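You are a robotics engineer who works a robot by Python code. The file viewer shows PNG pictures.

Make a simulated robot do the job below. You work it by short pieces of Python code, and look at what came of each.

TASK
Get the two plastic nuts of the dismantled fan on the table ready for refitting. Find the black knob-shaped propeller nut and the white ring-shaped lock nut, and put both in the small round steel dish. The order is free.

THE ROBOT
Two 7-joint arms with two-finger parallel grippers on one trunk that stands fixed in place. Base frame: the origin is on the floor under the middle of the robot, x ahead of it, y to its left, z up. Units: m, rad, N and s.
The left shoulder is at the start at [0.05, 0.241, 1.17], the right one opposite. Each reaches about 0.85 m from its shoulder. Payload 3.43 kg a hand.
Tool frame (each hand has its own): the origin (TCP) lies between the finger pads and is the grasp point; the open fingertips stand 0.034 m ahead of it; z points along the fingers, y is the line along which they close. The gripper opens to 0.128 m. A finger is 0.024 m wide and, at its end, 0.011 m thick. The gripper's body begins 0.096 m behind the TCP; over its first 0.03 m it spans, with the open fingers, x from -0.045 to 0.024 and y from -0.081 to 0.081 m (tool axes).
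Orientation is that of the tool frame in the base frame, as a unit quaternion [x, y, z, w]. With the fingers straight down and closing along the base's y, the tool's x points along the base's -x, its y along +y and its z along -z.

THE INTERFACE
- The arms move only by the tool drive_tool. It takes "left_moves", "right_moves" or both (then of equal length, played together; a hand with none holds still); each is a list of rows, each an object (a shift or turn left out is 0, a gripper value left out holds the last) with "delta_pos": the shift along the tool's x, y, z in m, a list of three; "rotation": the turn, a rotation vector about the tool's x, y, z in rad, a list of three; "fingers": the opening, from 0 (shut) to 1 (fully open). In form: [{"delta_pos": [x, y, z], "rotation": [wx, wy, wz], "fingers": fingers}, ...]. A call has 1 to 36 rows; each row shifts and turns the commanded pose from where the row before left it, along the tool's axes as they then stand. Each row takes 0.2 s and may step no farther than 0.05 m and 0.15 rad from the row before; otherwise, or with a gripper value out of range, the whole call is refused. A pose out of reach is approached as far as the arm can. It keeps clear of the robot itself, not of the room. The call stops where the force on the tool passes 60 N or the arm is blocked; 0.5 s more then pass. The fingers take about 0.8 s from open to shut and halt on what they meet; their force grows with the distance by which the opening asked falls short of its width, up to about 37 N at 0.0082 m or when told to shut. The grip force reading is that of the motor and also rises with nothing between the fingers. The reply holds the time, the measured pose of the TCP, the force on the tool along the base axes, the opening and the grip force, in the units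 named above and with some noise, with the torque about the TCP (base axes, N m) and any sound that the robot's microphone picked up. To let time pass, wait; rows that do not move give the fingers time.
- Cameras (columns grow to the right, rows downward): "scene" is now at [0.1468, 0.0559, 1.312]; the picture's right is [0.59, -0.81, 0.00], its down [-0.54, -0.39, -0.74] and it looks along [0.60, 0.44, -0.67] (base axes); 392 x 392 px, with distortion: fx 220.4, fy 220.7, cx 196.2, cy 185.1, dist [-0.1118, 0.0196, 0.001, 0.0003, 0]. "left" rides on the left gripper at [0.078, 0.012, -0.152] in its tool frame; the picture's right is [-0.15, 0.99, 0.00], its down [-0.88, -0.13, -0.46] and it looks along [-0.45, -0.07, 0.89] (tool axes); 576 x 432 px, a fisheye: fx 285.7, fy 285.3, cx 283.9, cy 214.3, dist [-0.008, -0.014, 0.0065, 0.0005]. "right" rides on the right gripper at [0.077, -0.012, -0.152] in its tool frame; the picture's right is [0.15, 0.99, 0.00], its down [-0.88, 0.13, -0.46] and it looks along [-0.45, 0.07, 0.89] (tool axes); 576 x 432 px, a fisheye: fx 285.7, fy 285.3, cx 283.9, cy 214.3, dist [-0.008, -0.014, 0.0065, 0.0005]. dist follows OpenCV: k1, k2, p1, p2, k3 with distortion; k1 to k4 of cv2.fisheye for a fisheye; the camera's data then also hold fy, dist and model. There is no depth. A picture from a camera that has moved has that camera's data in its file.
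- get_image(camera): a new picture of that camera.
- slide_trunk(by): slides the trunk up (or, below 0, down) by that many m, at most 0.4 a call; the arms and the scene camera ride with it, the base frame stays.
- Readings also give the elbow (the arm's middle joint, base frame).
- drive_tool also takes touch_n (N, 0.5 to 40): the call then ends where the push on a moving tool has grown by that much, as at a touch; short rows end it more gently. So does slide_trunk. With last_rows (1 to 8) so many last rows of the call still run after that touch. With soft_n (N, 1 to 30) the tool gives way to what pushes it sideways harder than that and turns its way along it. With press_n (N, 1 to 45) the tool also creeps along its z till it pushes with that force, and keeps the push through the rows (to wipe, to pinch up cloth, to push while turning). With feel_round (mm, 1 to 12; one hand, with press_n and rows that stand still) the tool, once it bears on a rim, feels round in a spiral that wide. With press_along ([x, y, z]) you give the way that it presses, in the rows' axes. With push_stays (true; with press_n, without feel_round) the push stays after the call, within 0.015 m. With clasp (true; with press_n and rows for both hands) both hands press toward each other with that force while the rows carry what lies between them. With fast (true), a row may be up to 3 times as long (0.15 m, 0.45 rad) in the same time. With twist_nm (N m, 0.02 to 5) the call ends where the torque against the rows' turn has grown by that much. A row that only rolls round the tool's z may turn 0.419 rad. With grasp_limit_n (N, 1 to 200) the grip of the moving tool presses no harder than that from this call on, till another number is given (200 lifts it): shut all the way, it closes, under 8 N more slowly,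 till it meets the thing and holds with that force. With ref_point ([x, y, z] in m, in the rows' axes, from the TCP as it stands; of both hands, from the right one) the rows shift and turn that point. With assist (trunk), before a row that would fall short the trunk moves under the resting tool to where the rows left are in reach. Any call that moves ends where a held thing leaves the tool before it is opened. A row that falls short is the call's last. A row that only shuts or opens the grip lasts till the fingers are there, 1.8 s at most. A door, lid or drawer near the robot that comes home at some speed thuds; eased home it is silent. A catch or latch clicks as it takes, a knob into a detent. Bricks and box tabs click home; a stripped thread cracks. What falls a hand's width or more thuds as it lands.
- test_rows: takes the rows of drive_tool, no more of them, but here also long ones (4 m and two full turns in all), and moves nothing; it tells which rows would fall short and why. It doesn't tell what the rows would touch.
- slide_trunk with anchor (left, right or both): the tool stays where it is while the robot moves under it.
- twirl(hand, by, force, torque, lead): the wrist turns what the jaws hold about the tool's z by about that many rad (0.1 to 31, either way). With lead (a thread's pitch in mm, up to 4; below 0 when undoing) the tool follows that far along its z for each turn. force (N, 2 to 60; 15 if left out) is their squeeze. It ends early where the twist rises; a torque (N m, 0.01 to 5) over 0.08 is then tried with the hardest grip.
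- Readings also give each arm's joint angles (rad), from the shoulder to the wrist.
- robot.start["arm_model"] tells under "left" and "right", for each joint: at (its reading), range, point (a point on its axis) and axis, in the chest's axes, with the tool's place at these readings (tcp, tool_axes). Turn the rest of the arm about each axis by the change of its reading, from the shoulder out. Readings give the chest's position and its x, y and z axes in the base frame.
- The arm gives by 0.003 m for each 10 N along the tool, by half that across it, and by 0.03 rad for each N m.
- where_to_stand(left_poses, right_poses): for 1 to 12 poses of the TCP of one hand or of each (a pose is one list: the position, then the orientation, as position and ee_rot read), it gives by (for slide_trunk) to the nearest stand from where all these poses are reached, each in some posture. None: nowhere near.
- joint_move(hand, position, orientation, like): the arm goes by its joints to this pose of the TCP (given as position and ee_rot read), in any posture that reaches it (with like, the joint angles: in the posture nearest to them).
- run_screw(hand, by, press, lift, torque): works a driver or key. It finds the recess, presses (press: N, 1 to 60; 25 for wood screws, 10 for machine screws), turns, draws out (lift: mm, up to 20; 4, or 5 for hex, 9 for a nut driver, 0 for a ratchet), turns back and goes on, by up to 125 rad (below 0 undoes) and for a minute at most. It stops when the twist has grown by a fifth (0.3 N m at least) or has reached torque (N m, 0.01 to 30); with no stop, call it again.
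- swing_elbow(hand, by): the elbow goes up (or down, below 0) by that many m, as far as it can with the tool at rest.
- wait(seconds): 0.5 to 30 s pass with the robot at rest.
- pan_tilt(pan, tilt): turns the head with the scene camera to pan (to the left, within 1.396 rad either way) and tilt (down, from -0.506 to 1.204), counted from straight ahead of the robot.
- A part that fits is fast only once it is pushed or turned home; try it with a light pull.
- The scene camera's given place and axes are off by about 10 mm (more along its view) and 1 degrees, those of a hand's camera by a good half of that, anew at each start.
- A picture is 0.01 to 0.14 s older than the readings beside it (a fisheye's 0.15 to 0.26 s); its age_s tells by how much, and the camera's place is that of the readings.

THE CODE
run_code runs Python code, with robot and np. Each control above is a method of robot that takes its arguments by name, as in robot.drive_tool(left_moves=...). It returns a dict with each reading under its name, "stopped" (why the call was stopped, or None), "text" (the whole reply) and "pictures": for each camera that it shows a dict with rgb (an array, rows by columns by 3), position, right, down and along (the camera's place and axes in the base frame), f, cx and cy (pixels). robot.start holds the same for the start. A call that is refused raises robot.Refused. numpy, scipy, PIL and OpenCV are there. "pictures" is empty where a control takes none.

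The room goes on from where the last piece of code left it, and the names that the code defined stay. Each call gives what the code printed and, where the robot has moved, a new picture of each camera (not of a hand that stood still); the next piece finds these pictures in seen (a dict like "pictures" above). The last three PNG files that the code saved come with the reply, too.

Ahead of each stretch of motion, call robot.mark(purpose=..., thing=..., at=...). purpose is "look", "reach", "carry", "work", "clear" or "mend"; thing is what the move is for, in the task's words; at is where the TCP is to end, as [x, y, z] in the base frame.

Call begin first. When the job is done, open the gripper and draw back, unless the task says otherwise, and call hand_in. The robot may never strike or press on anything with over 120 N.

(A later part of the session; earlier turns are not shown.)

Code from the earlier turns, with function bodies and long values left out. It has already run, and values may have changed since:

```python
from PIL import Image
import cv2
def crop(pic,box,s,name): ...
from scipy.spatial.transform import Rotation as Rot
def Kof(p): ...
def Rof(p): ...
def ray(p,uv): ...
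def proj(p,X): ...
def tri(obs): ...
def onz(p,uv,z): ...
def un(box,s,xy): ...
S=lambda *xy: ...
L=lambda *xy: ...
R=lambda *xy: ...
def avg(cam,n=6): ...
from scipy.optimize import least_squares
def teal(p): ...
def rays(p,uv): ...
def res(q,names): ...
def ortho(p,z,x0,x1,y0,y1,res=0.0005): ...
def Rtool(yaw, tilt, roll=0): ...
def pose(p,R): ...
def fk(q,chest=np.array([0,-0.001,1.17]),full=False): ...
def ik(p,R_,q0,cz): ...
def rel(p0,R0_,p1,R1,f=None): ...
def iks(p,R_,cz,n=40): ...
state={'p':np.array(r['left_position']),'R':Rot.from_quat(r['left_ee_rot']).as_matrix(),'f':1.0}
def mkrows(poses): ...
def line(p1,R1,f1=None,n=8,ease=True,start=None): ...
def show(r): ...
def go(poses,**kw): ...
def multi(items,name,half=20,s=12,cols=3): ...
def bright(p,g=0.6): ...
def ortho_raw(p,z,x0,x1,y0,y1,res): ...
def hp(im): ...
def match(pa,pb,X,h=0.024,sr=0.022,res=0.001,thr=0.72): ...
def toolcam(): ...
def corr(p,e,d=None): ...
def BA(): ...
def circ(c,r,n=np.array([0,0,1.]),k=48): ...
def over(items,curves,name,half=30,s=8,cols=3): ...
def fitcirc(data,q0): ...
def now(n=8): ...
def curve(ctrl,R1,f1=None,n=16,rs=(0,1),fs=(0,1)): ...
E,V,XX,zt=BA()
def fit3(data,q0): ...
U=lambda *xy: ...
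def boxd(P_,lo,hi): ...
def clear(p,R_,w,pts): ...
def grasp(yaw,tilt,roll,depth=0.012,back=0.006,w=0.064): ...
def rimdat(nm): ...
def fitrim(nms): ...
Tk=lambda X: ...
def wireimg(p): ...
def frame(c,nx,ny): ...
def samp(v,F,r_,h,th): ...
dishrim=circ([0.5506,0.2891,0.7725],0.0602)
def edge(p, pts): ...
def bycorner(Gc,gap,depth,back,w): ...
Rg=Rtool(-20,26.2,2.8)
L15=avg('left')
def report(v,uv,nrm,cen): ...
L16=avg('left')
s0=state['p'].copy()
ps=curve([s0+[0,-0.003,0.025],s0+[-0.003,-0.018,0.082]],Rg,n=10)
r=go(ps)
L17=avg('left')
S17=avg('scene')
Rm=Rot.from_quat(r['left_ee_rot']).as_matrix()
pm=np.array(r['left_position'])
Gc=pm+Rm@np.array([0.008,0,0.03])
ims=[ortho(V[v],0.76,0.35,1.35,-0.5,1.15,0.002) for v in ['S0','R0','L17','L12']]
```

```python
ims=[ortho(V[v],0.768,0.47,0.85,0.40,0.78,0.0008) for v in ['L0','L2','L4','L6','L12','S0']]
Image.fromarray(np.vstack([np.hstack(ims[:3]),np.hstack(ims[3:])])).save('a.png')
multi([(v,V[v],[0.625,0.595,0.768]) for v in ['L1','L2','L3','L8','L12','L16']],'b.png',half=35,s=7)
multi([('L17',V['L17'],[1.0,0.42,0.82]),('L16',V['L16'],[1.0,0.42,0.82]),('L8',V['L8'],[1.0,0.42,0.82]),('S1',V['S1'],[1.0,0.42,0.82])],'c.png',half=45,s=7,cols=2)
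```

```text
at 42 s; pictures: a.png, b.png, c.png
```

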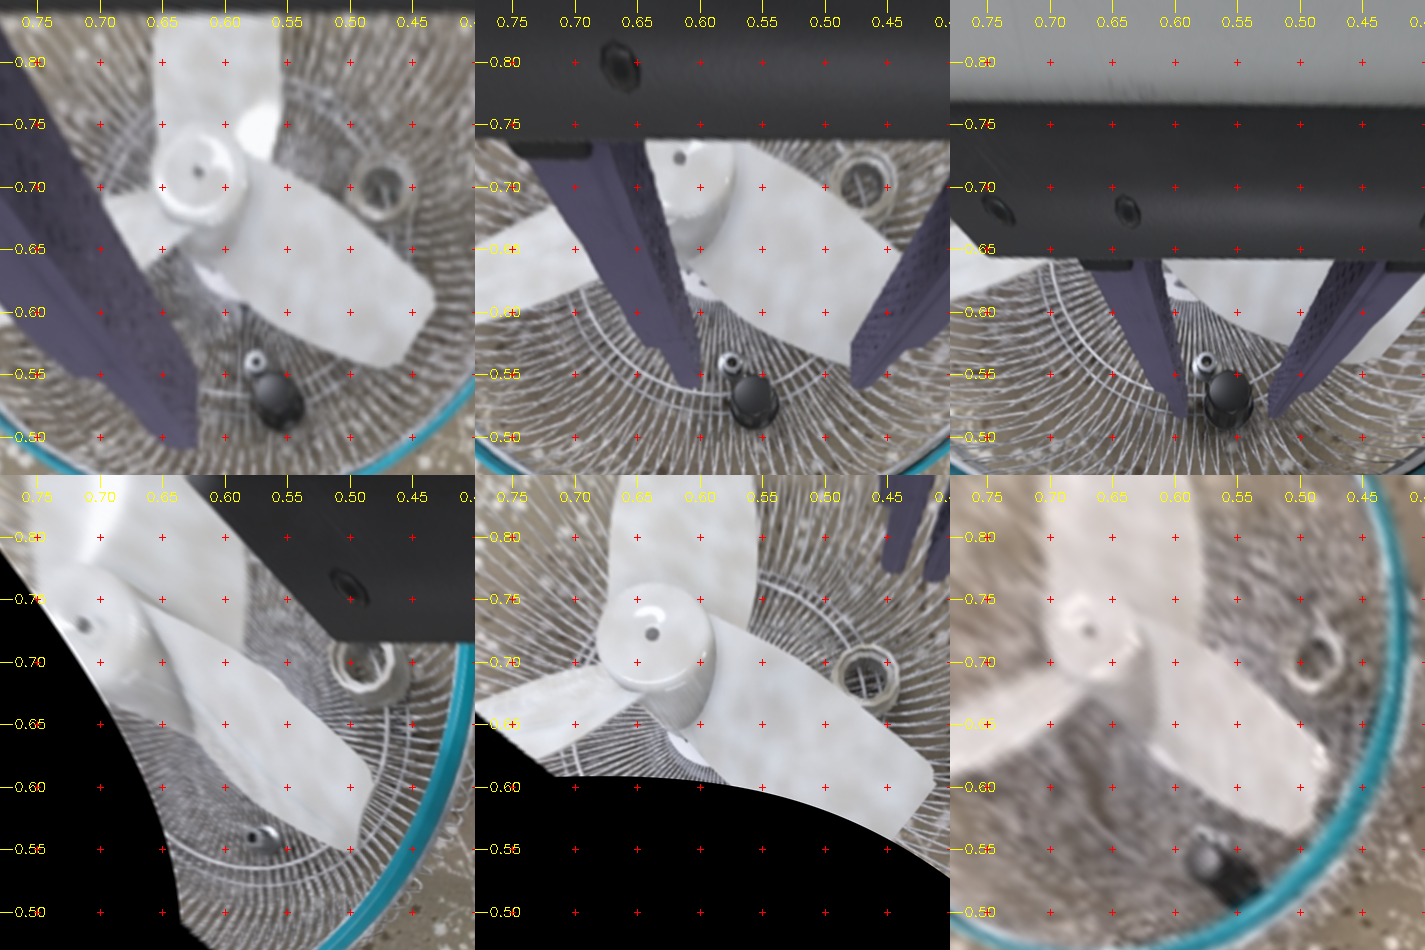

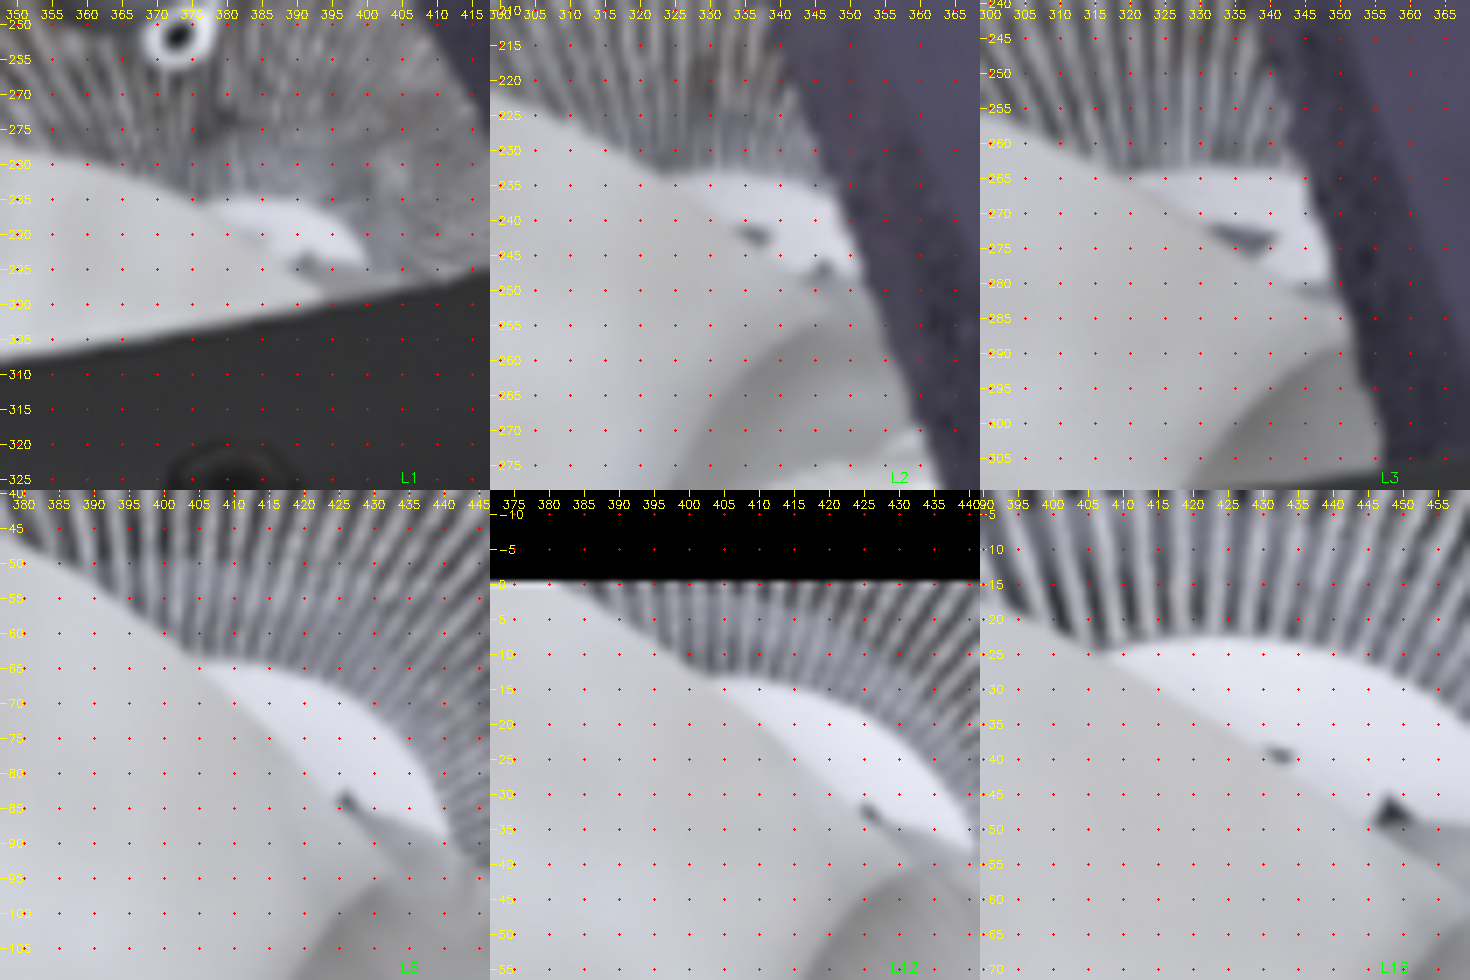

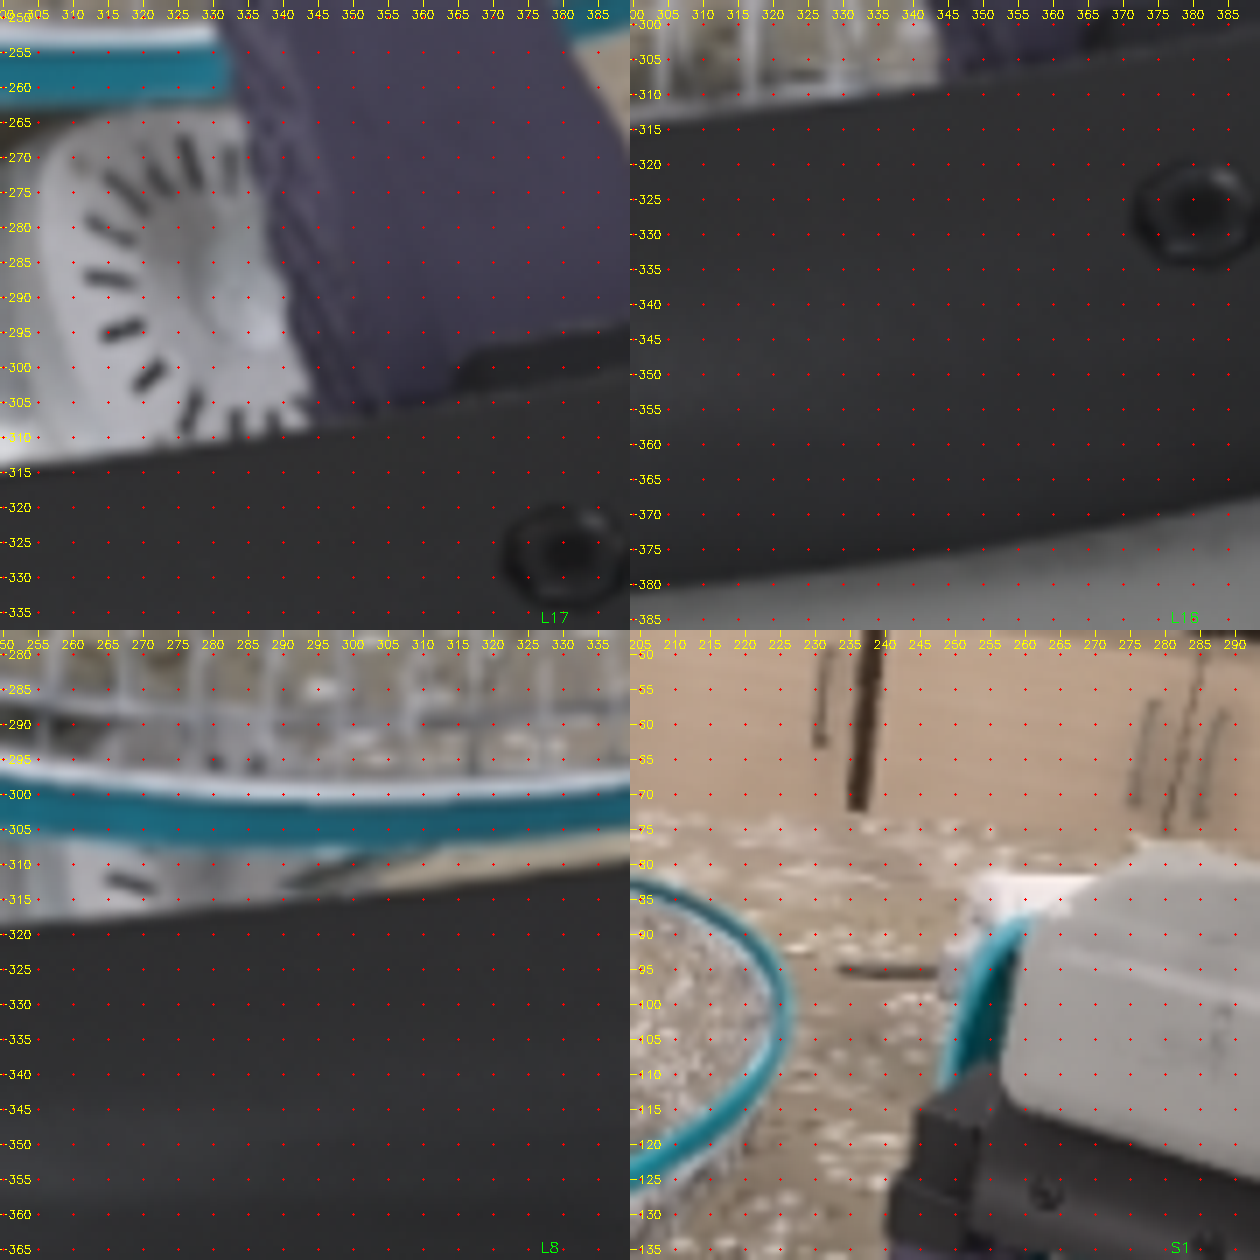

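```python
tc=corr(toolcam(),E['L'])
def ringfit(top_in,bot_in,bot_out,top_out):
    def f(q):
        c=q[:3];n=np.array([np.sin(q[3]),q[4],-np.cos(q[3])]);n/=np.linalg.norm(n);o_=[]
        for pts,h,rad in((top_in,0,.0164),(bot_in,q[5],.0164),(bot_out,q[5],q[6]),(top_out,0,q[7])):
            d=rays(tc,pts);o=tc['position'];cc=c-h*n;X=o+d*(((cc-o)@n)/(d@n))[:,None];o_.append(np.linalg.norm(X-cc,axis=1)-rad)
        return np.r_[np.concatenate(o_),(q[2]-0.0275)*0.3,(q[4])*0.01]
    s=least_squares(f,[.008,0,.0275,-.52,0,.012,.0265,.024]);return s.x,np.abs(s.fun).max()
rf,e=ringfit([(275,206.7),(280,174.5),(252.5,192),(258,202.5),(294,201.3),(262,180),(295,177)],[(274,196.7),(258,193.5),(291,193)],[(278,153),(236.5,182),(250,161.5),(305,160.5),(316,177)],[(275,216),(252,210.5),(302,206.5)])
print(rf,e,np.degrees(rf[3]))
ct=rf[:3];nt=np.array([np.sin(rf[3]),rf[4],-np.cos(rf[3])]);nt/=np.linalg.norm(nt)
Rp=Rtool(0,10,0);DC=np.array([0.5500,0.2889,0.751])
pp=DC+[-0.0238,0,0.0213]-Rp@ct;print(pp,Rp@nt)
ps=curve([(0.665,0.455,0.925),(0.575,0.385,0.93),(pp[0]-0.008,pp[1],0.92),pp+[-0.006,0,0.036]],Rp,n=18,rs=(0.1,0.85))
rimP=circ([0.659,0.583,0.852],0.2244,[0.069,-0.012,1],400)
print([round(float(np.linalg.norm(circ(p+R_@(ct-0.012*nt),.027,R_@nt)[:,None]-rimP,axis=2).min()),3) for p,R_,f in ps])
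robot.mark(purpose='carry',thing='white ring-shaped lock nut',at=[float(x) for x in pp])
r=go(ps)
L18=avg('left');V['L18']=corr(L18,E['L']);S18=avg('scene');V['S18']=corr(S18,E['S']);print(fitrim(['S18']))
pn,Rn=now(1);Gc=pn+Rn@ct
over([('L18',V['L18'],Gc)],[circ(Gc,.0164,Rn@nt),circ(Gc-rf[5]*Rn@nt,rf[6],Rn@nt),dishrim,circ(DC,.0394),circ([0.5678,0.2885,0.780],.0135)],'a.png',half=100,s=5,cols=1)
crop(S18,(165,95,265,185),9,'b.png')
```

```text
[ 0.0073 -0.      0.0272 -0.4966  0.0513  0.0086  0.0267  0.0262] 0.0012094455035816208 -28.454475664223487
[0.5287 0.2889 0.8003] [0.3161 0.0512 0.9473]
[0.072, 0.071, 0.07, 0.068, 0.061, 0.051, 0.039, 0.033, 0.029, 0.028, 0.04, 0.056, 0.068, 0.079, 0.087, 0.094, 0.098, 0.099]
stopped None | t 46.4 | p [0.5234, 0.2895, 0.8353] | q [0.0, 0.996, -0.001, 0.085] | F [0.0, 0.0, -0.2] | T [0.0, 0.0, -0.03] | w 0.0525 10.8 | j [-0.78, 2.396, 0.782, 1.614, 2.023, -1.246, 0.614]
left joints allow a turn about the tool's z of: [3.665, -2.443]
[ 0.66    0.582   0.8448  0.0668 -0.012 ]
from cam [0. 0. 0.]
at 46 s; pictures: scene, left, a.png, b.png
```

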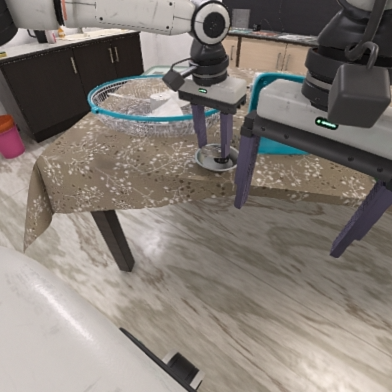

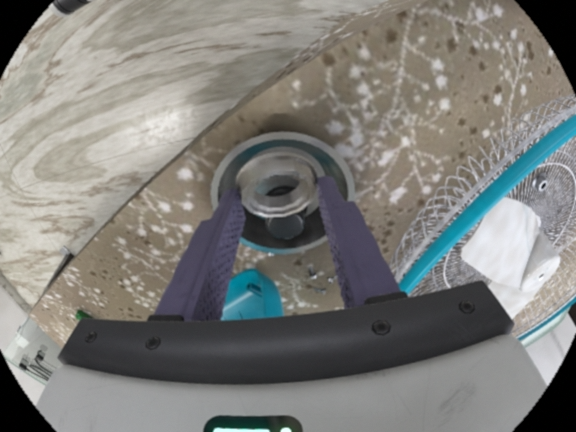

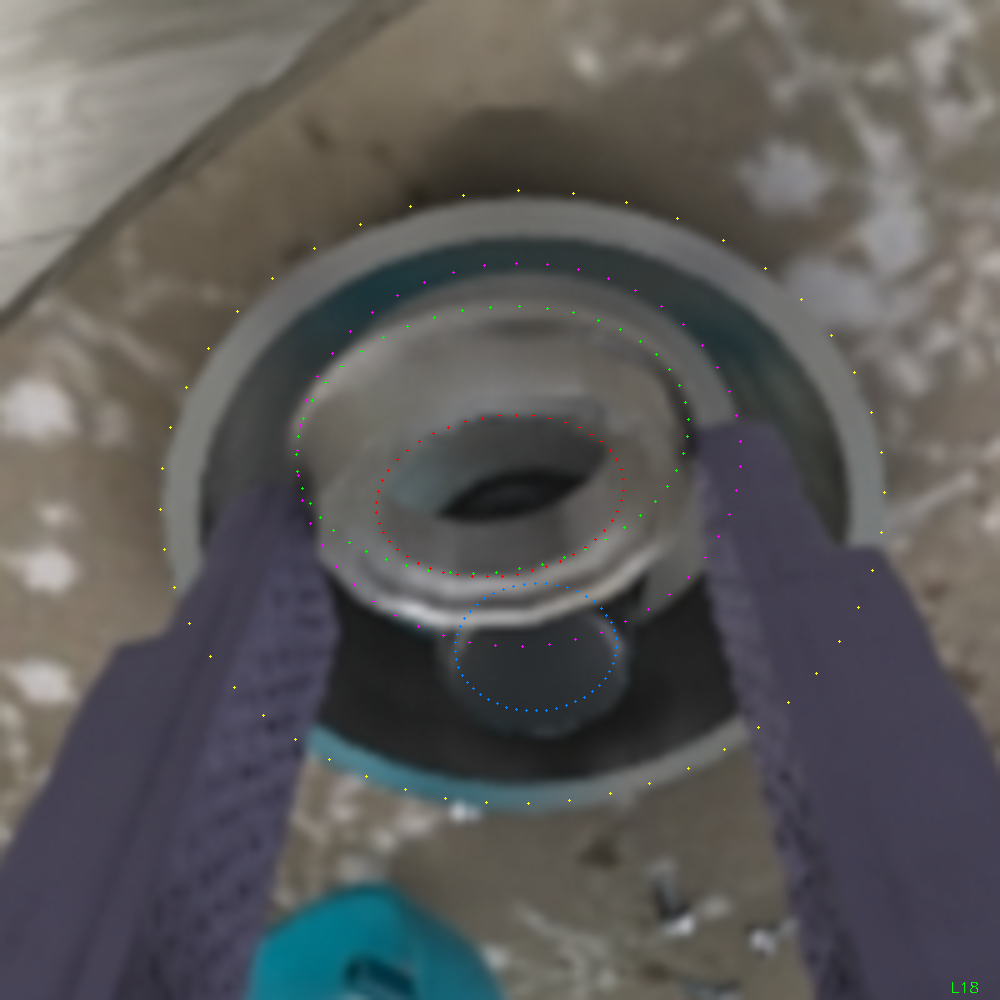

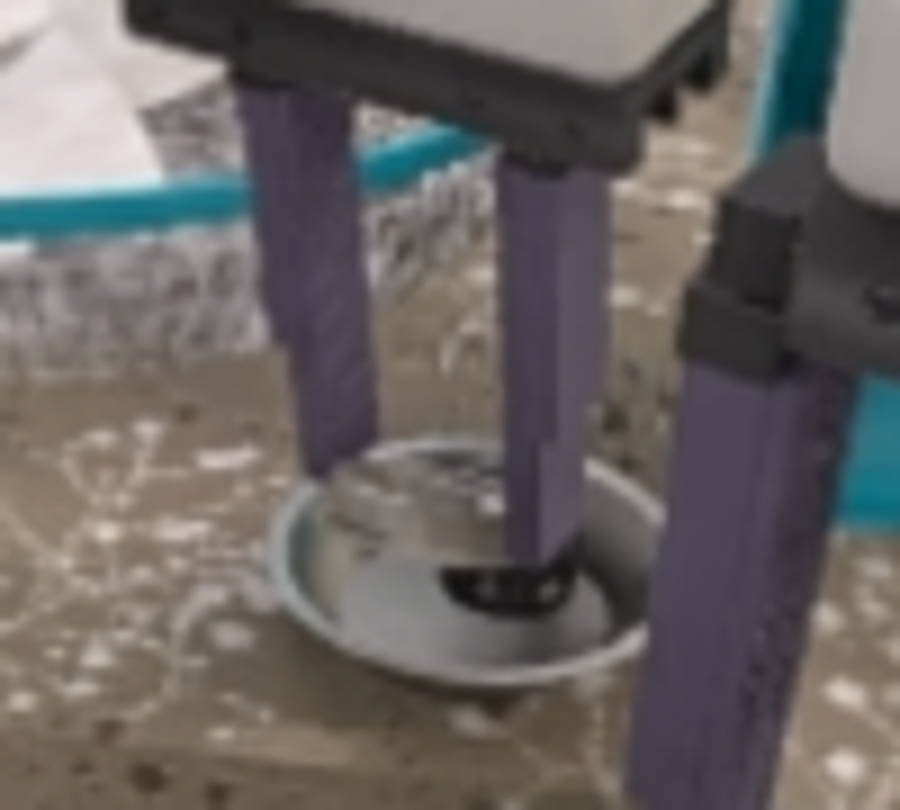

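```python
hs_=[0.031,0.026,0.021,0.016,0.012,0.009,0.0065,0.0045,0.003,0.0015,0,-0.0015,-0.003,-0.0045]
ps=[(pp+[-0.006*max(h-0.006,0)/0.030,-0.0005,h],Rp,0.0) for h in hs_]
r=go(ps,touch_n=1.8)
L19=avg('left');V['L19']=corr(L19,E['L']);S19=avg('scene');V['S19']=corr(S19,E['S'])
pn,Rn=now(1);Gc=pn+Rn@ct;print(Gc-DC)
over([('L19',V['L19'],Gc)],[circ(Gc,.0164,Rn@nt),circ(Gc-rf[5]*Rn@nt,rf[6],Rn@nt),dishrim,circ(DC,.0394),circ([0.5678,0.2885,0.780],.0135)],'a.png',half=100,s=5,cols=1)
crop(S19,(165,105,265,195),9,'b.png')
```

```text
stopped stopped in row 11 (left hand): the force on the tool changed by as much as was asked; the commanded pose now lies on the row's line, as far along as the tool got | t 49.1 | p [0.5287, 0.2886, 0.8032] | q [0.0, 0.996, -0.001, 0.085] | F [0.4, 0.7, -0.5] | T [0.03, -0.01, 0.0] | w 0.0521 11.2 | j [-0.84, 2.403, 0.759, 1.623, 1.99, -1.169, 0.63]
left joints allow a turn about the tool's z of: [3.665, -2.443]
stopped in row 11 (left hand): the force on the tool changed by as much as was asked; the commanded pose now lies on the row's line, as far along as the tool got
from cam [0. 0. 0.]
[-0.0232  0.0001  0.0239]
at 50 s; pictures: scene, left, a.png, b.png
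```

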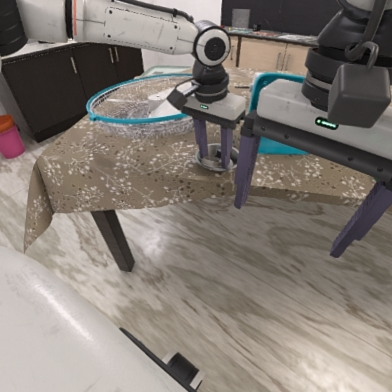

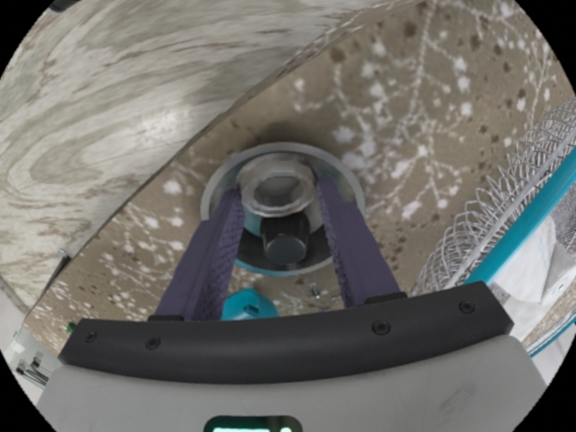

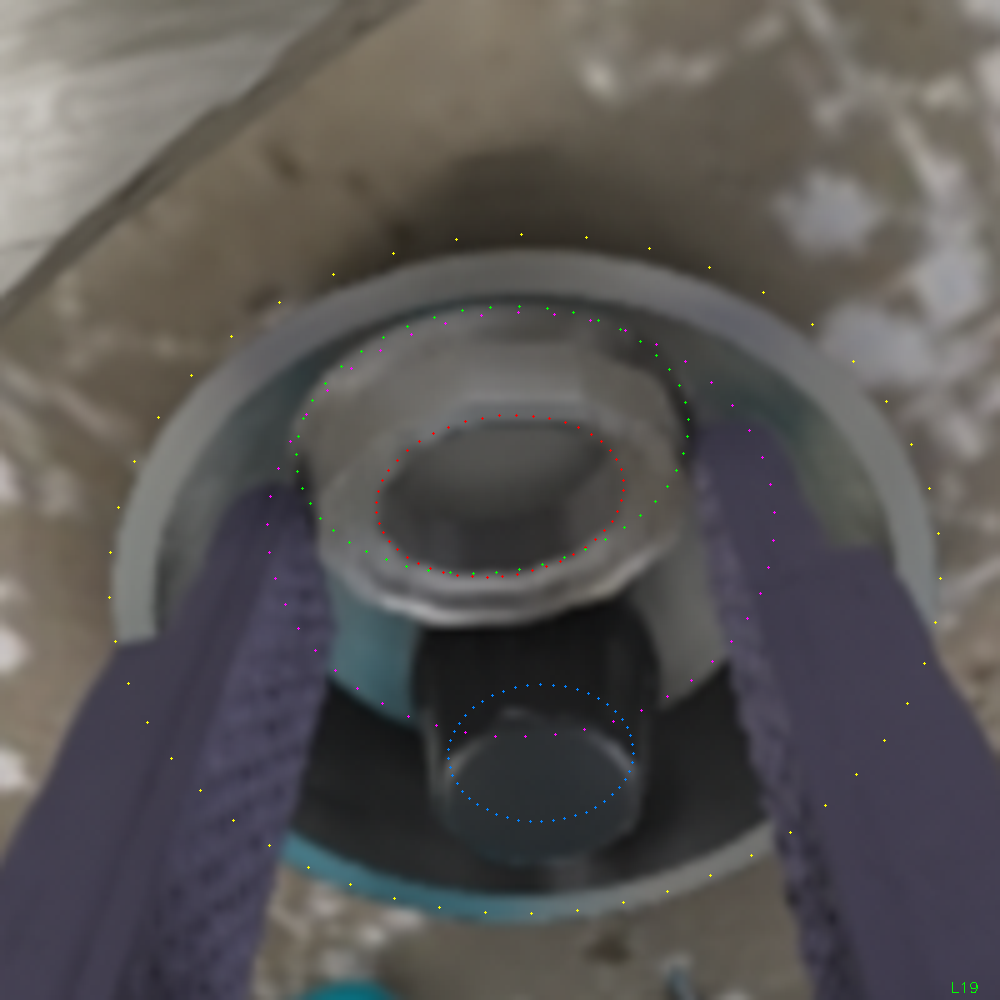

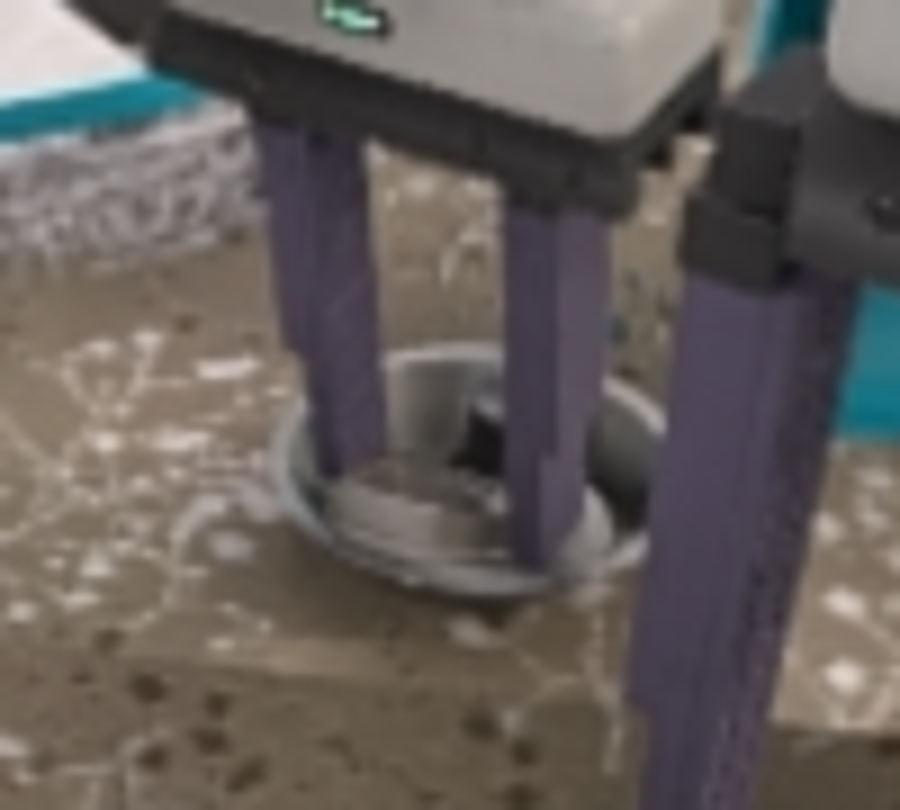

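```python
state['R']=Rp;s0=state['p'].copy()
robot.mark(purpose='clear',thing='white ring-shaped lock nut',at=[0.50,0.289,0.93])
r=go([(s0,Rp,0.455)])
ps=curve([s0+[0,0,0.06],s0+[-0.028,0,0.127]],Rp,1.0,n=9,fs=(0.22,1))
rimP=circ([0.655,0.583,0.852],0.2244,[0.03,-0.02,1],400)
print([round(float(clear(p,R_,f*.128,rimP)),3) for p,R_,f in ps])
r=go(ps)
L20=avg('left');V['L20']=corr(L20,E['L']);S20=avg('scene');V['S20']=corr(S20,E['S'])
print(fitrim(['S19']),fitrim(['S20']))
over([('L20',V['L20'],DC+[0,0,.015])],[dishrim],'a.png',half=70,s=7,cols=1)
crop(S20,(75,55,265,185),7,'b.png')
```

```text
stopped None | t 50.4 | p [0.5295, 0.2892, 0.8028] | q [0.0, 0.996, -0.001, 0.086] | F [0.4, 0.1, -0.5] | T [-0.02, 0.0, 0.0] | w 0.0582 0.1 | j [-0.838, 2.402, 0.759, 1.623, 1.99, -1.171, 0.63]
left joints allow a turn about the tool's z of: [3.665, -2.443]
[0.052, 0.051, 0.049, 0.046, 0.042, 0.042, 0.049, 0.055, 0.058]
stopped None | t 52.6 | p [0.5012, 0.289, 0.9297] | q [0.0, 0.996, 0.0, 0.087] | F [0.6, -0.1, 0.0] | T [0.05, 0.04, 0.02] | w 0.125 0.2 | j [-0.613, 2.41, 0.831, 1.553, 2.131, -1.449, 0.574]
left joints allow a turn about the tool's z of: [3.665, -2.443]
[ 0.6518  0.5875  0.8449 -0.0063  0.0682] [ 0.6516  0.5898  0.8447 -0.0102  0.0706]
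at 53 s; pictures: scene, left, a.png, b.png
```

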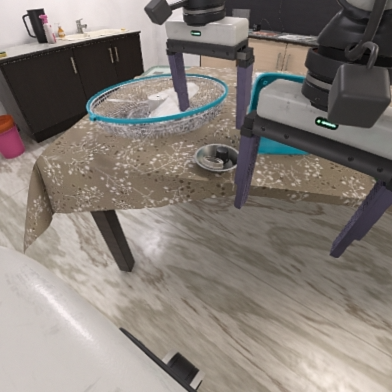

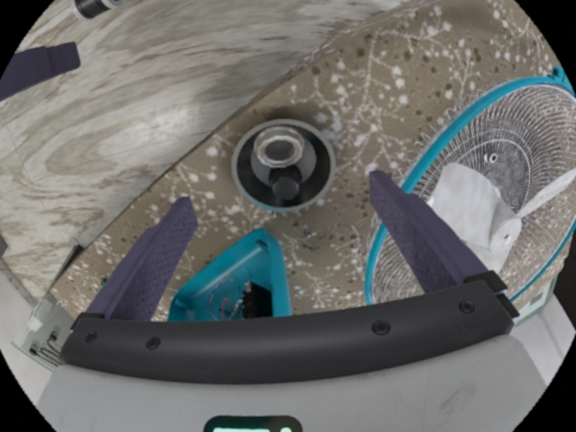

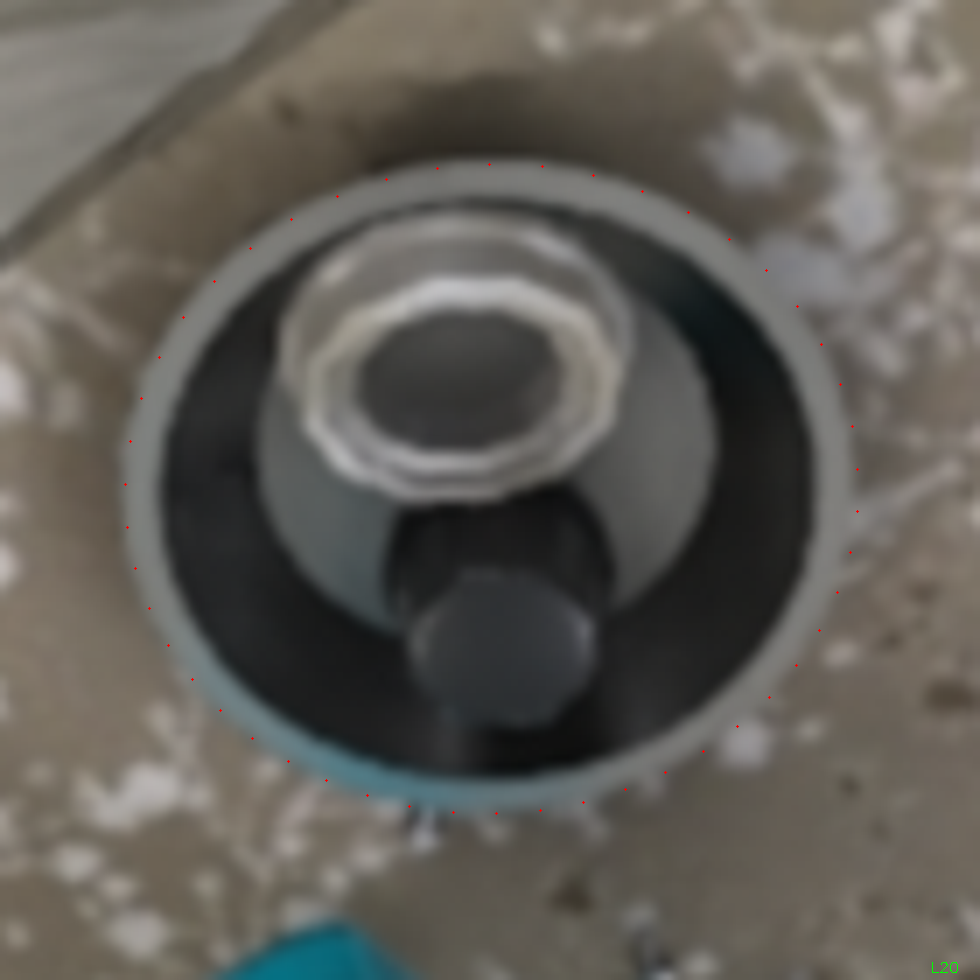

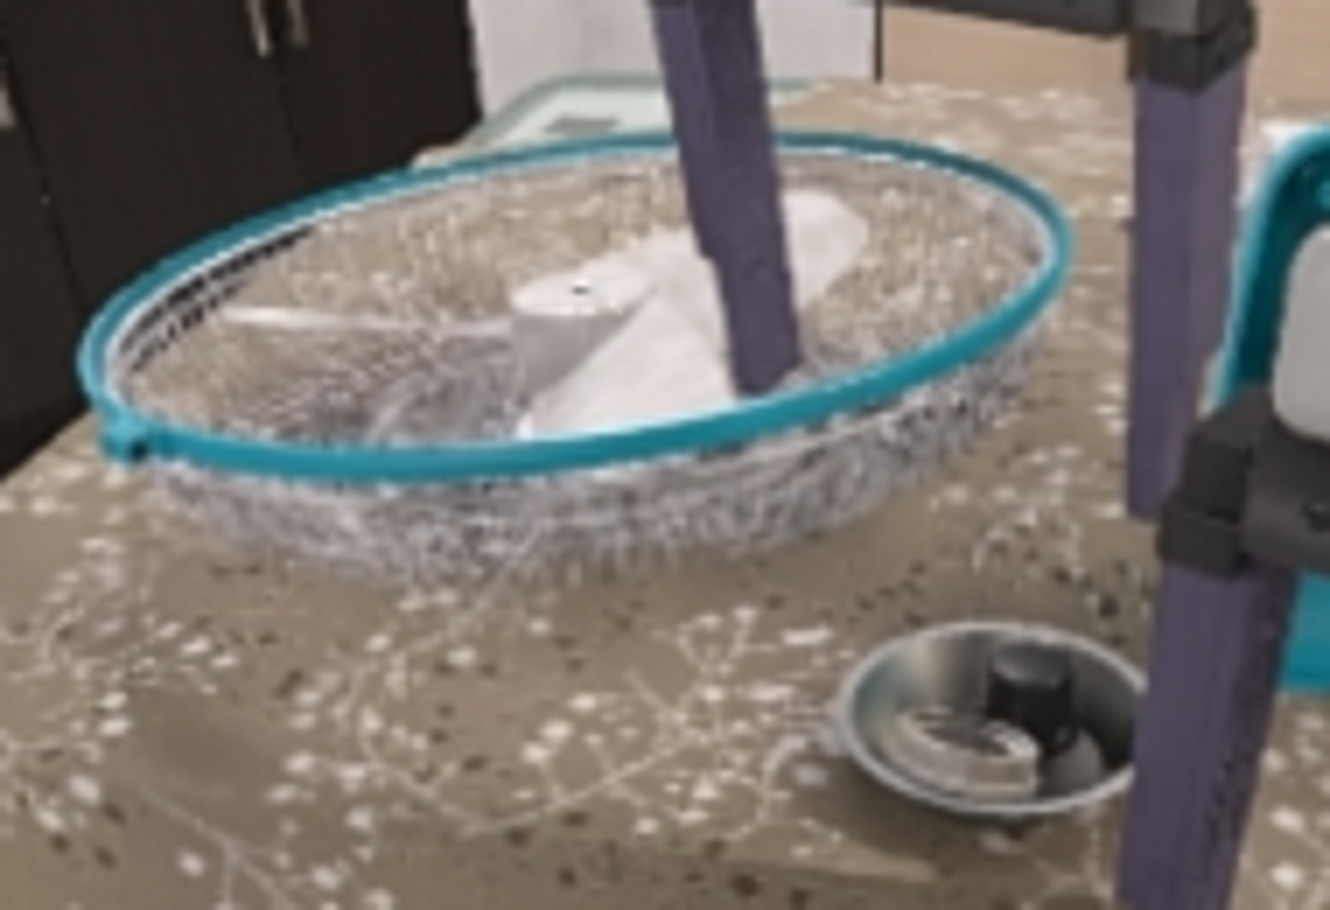

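```python
print('steel nut',onz(V['L20'],(494,158),0.776),XX['steel'])
print('hub',onz(V['L20'],(507,236),0.823),XX['hub'])
Image.fromarray(np.hstack([ortho(V[v],0.81,0.38,0.88,0.15,0.85,0.001) for v in ['L0','L20']])).save('a.png')
```

```text
steel nut [0.5625 0.5792 0.776 ] [0.5592 0.5747 0.771 ]
hub [0.6718 0.6116 0.823 ] [0.667  0.6056 0.8239]
at 53 s; pictures: a.png
```

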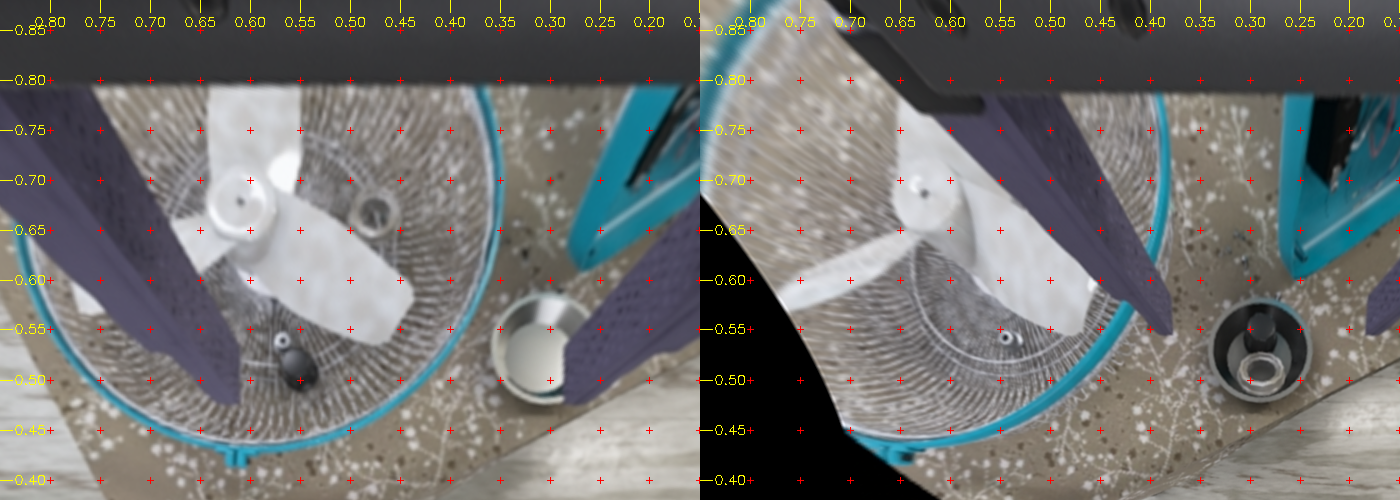

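Request:
hand_in()

```text
Handed in.
```

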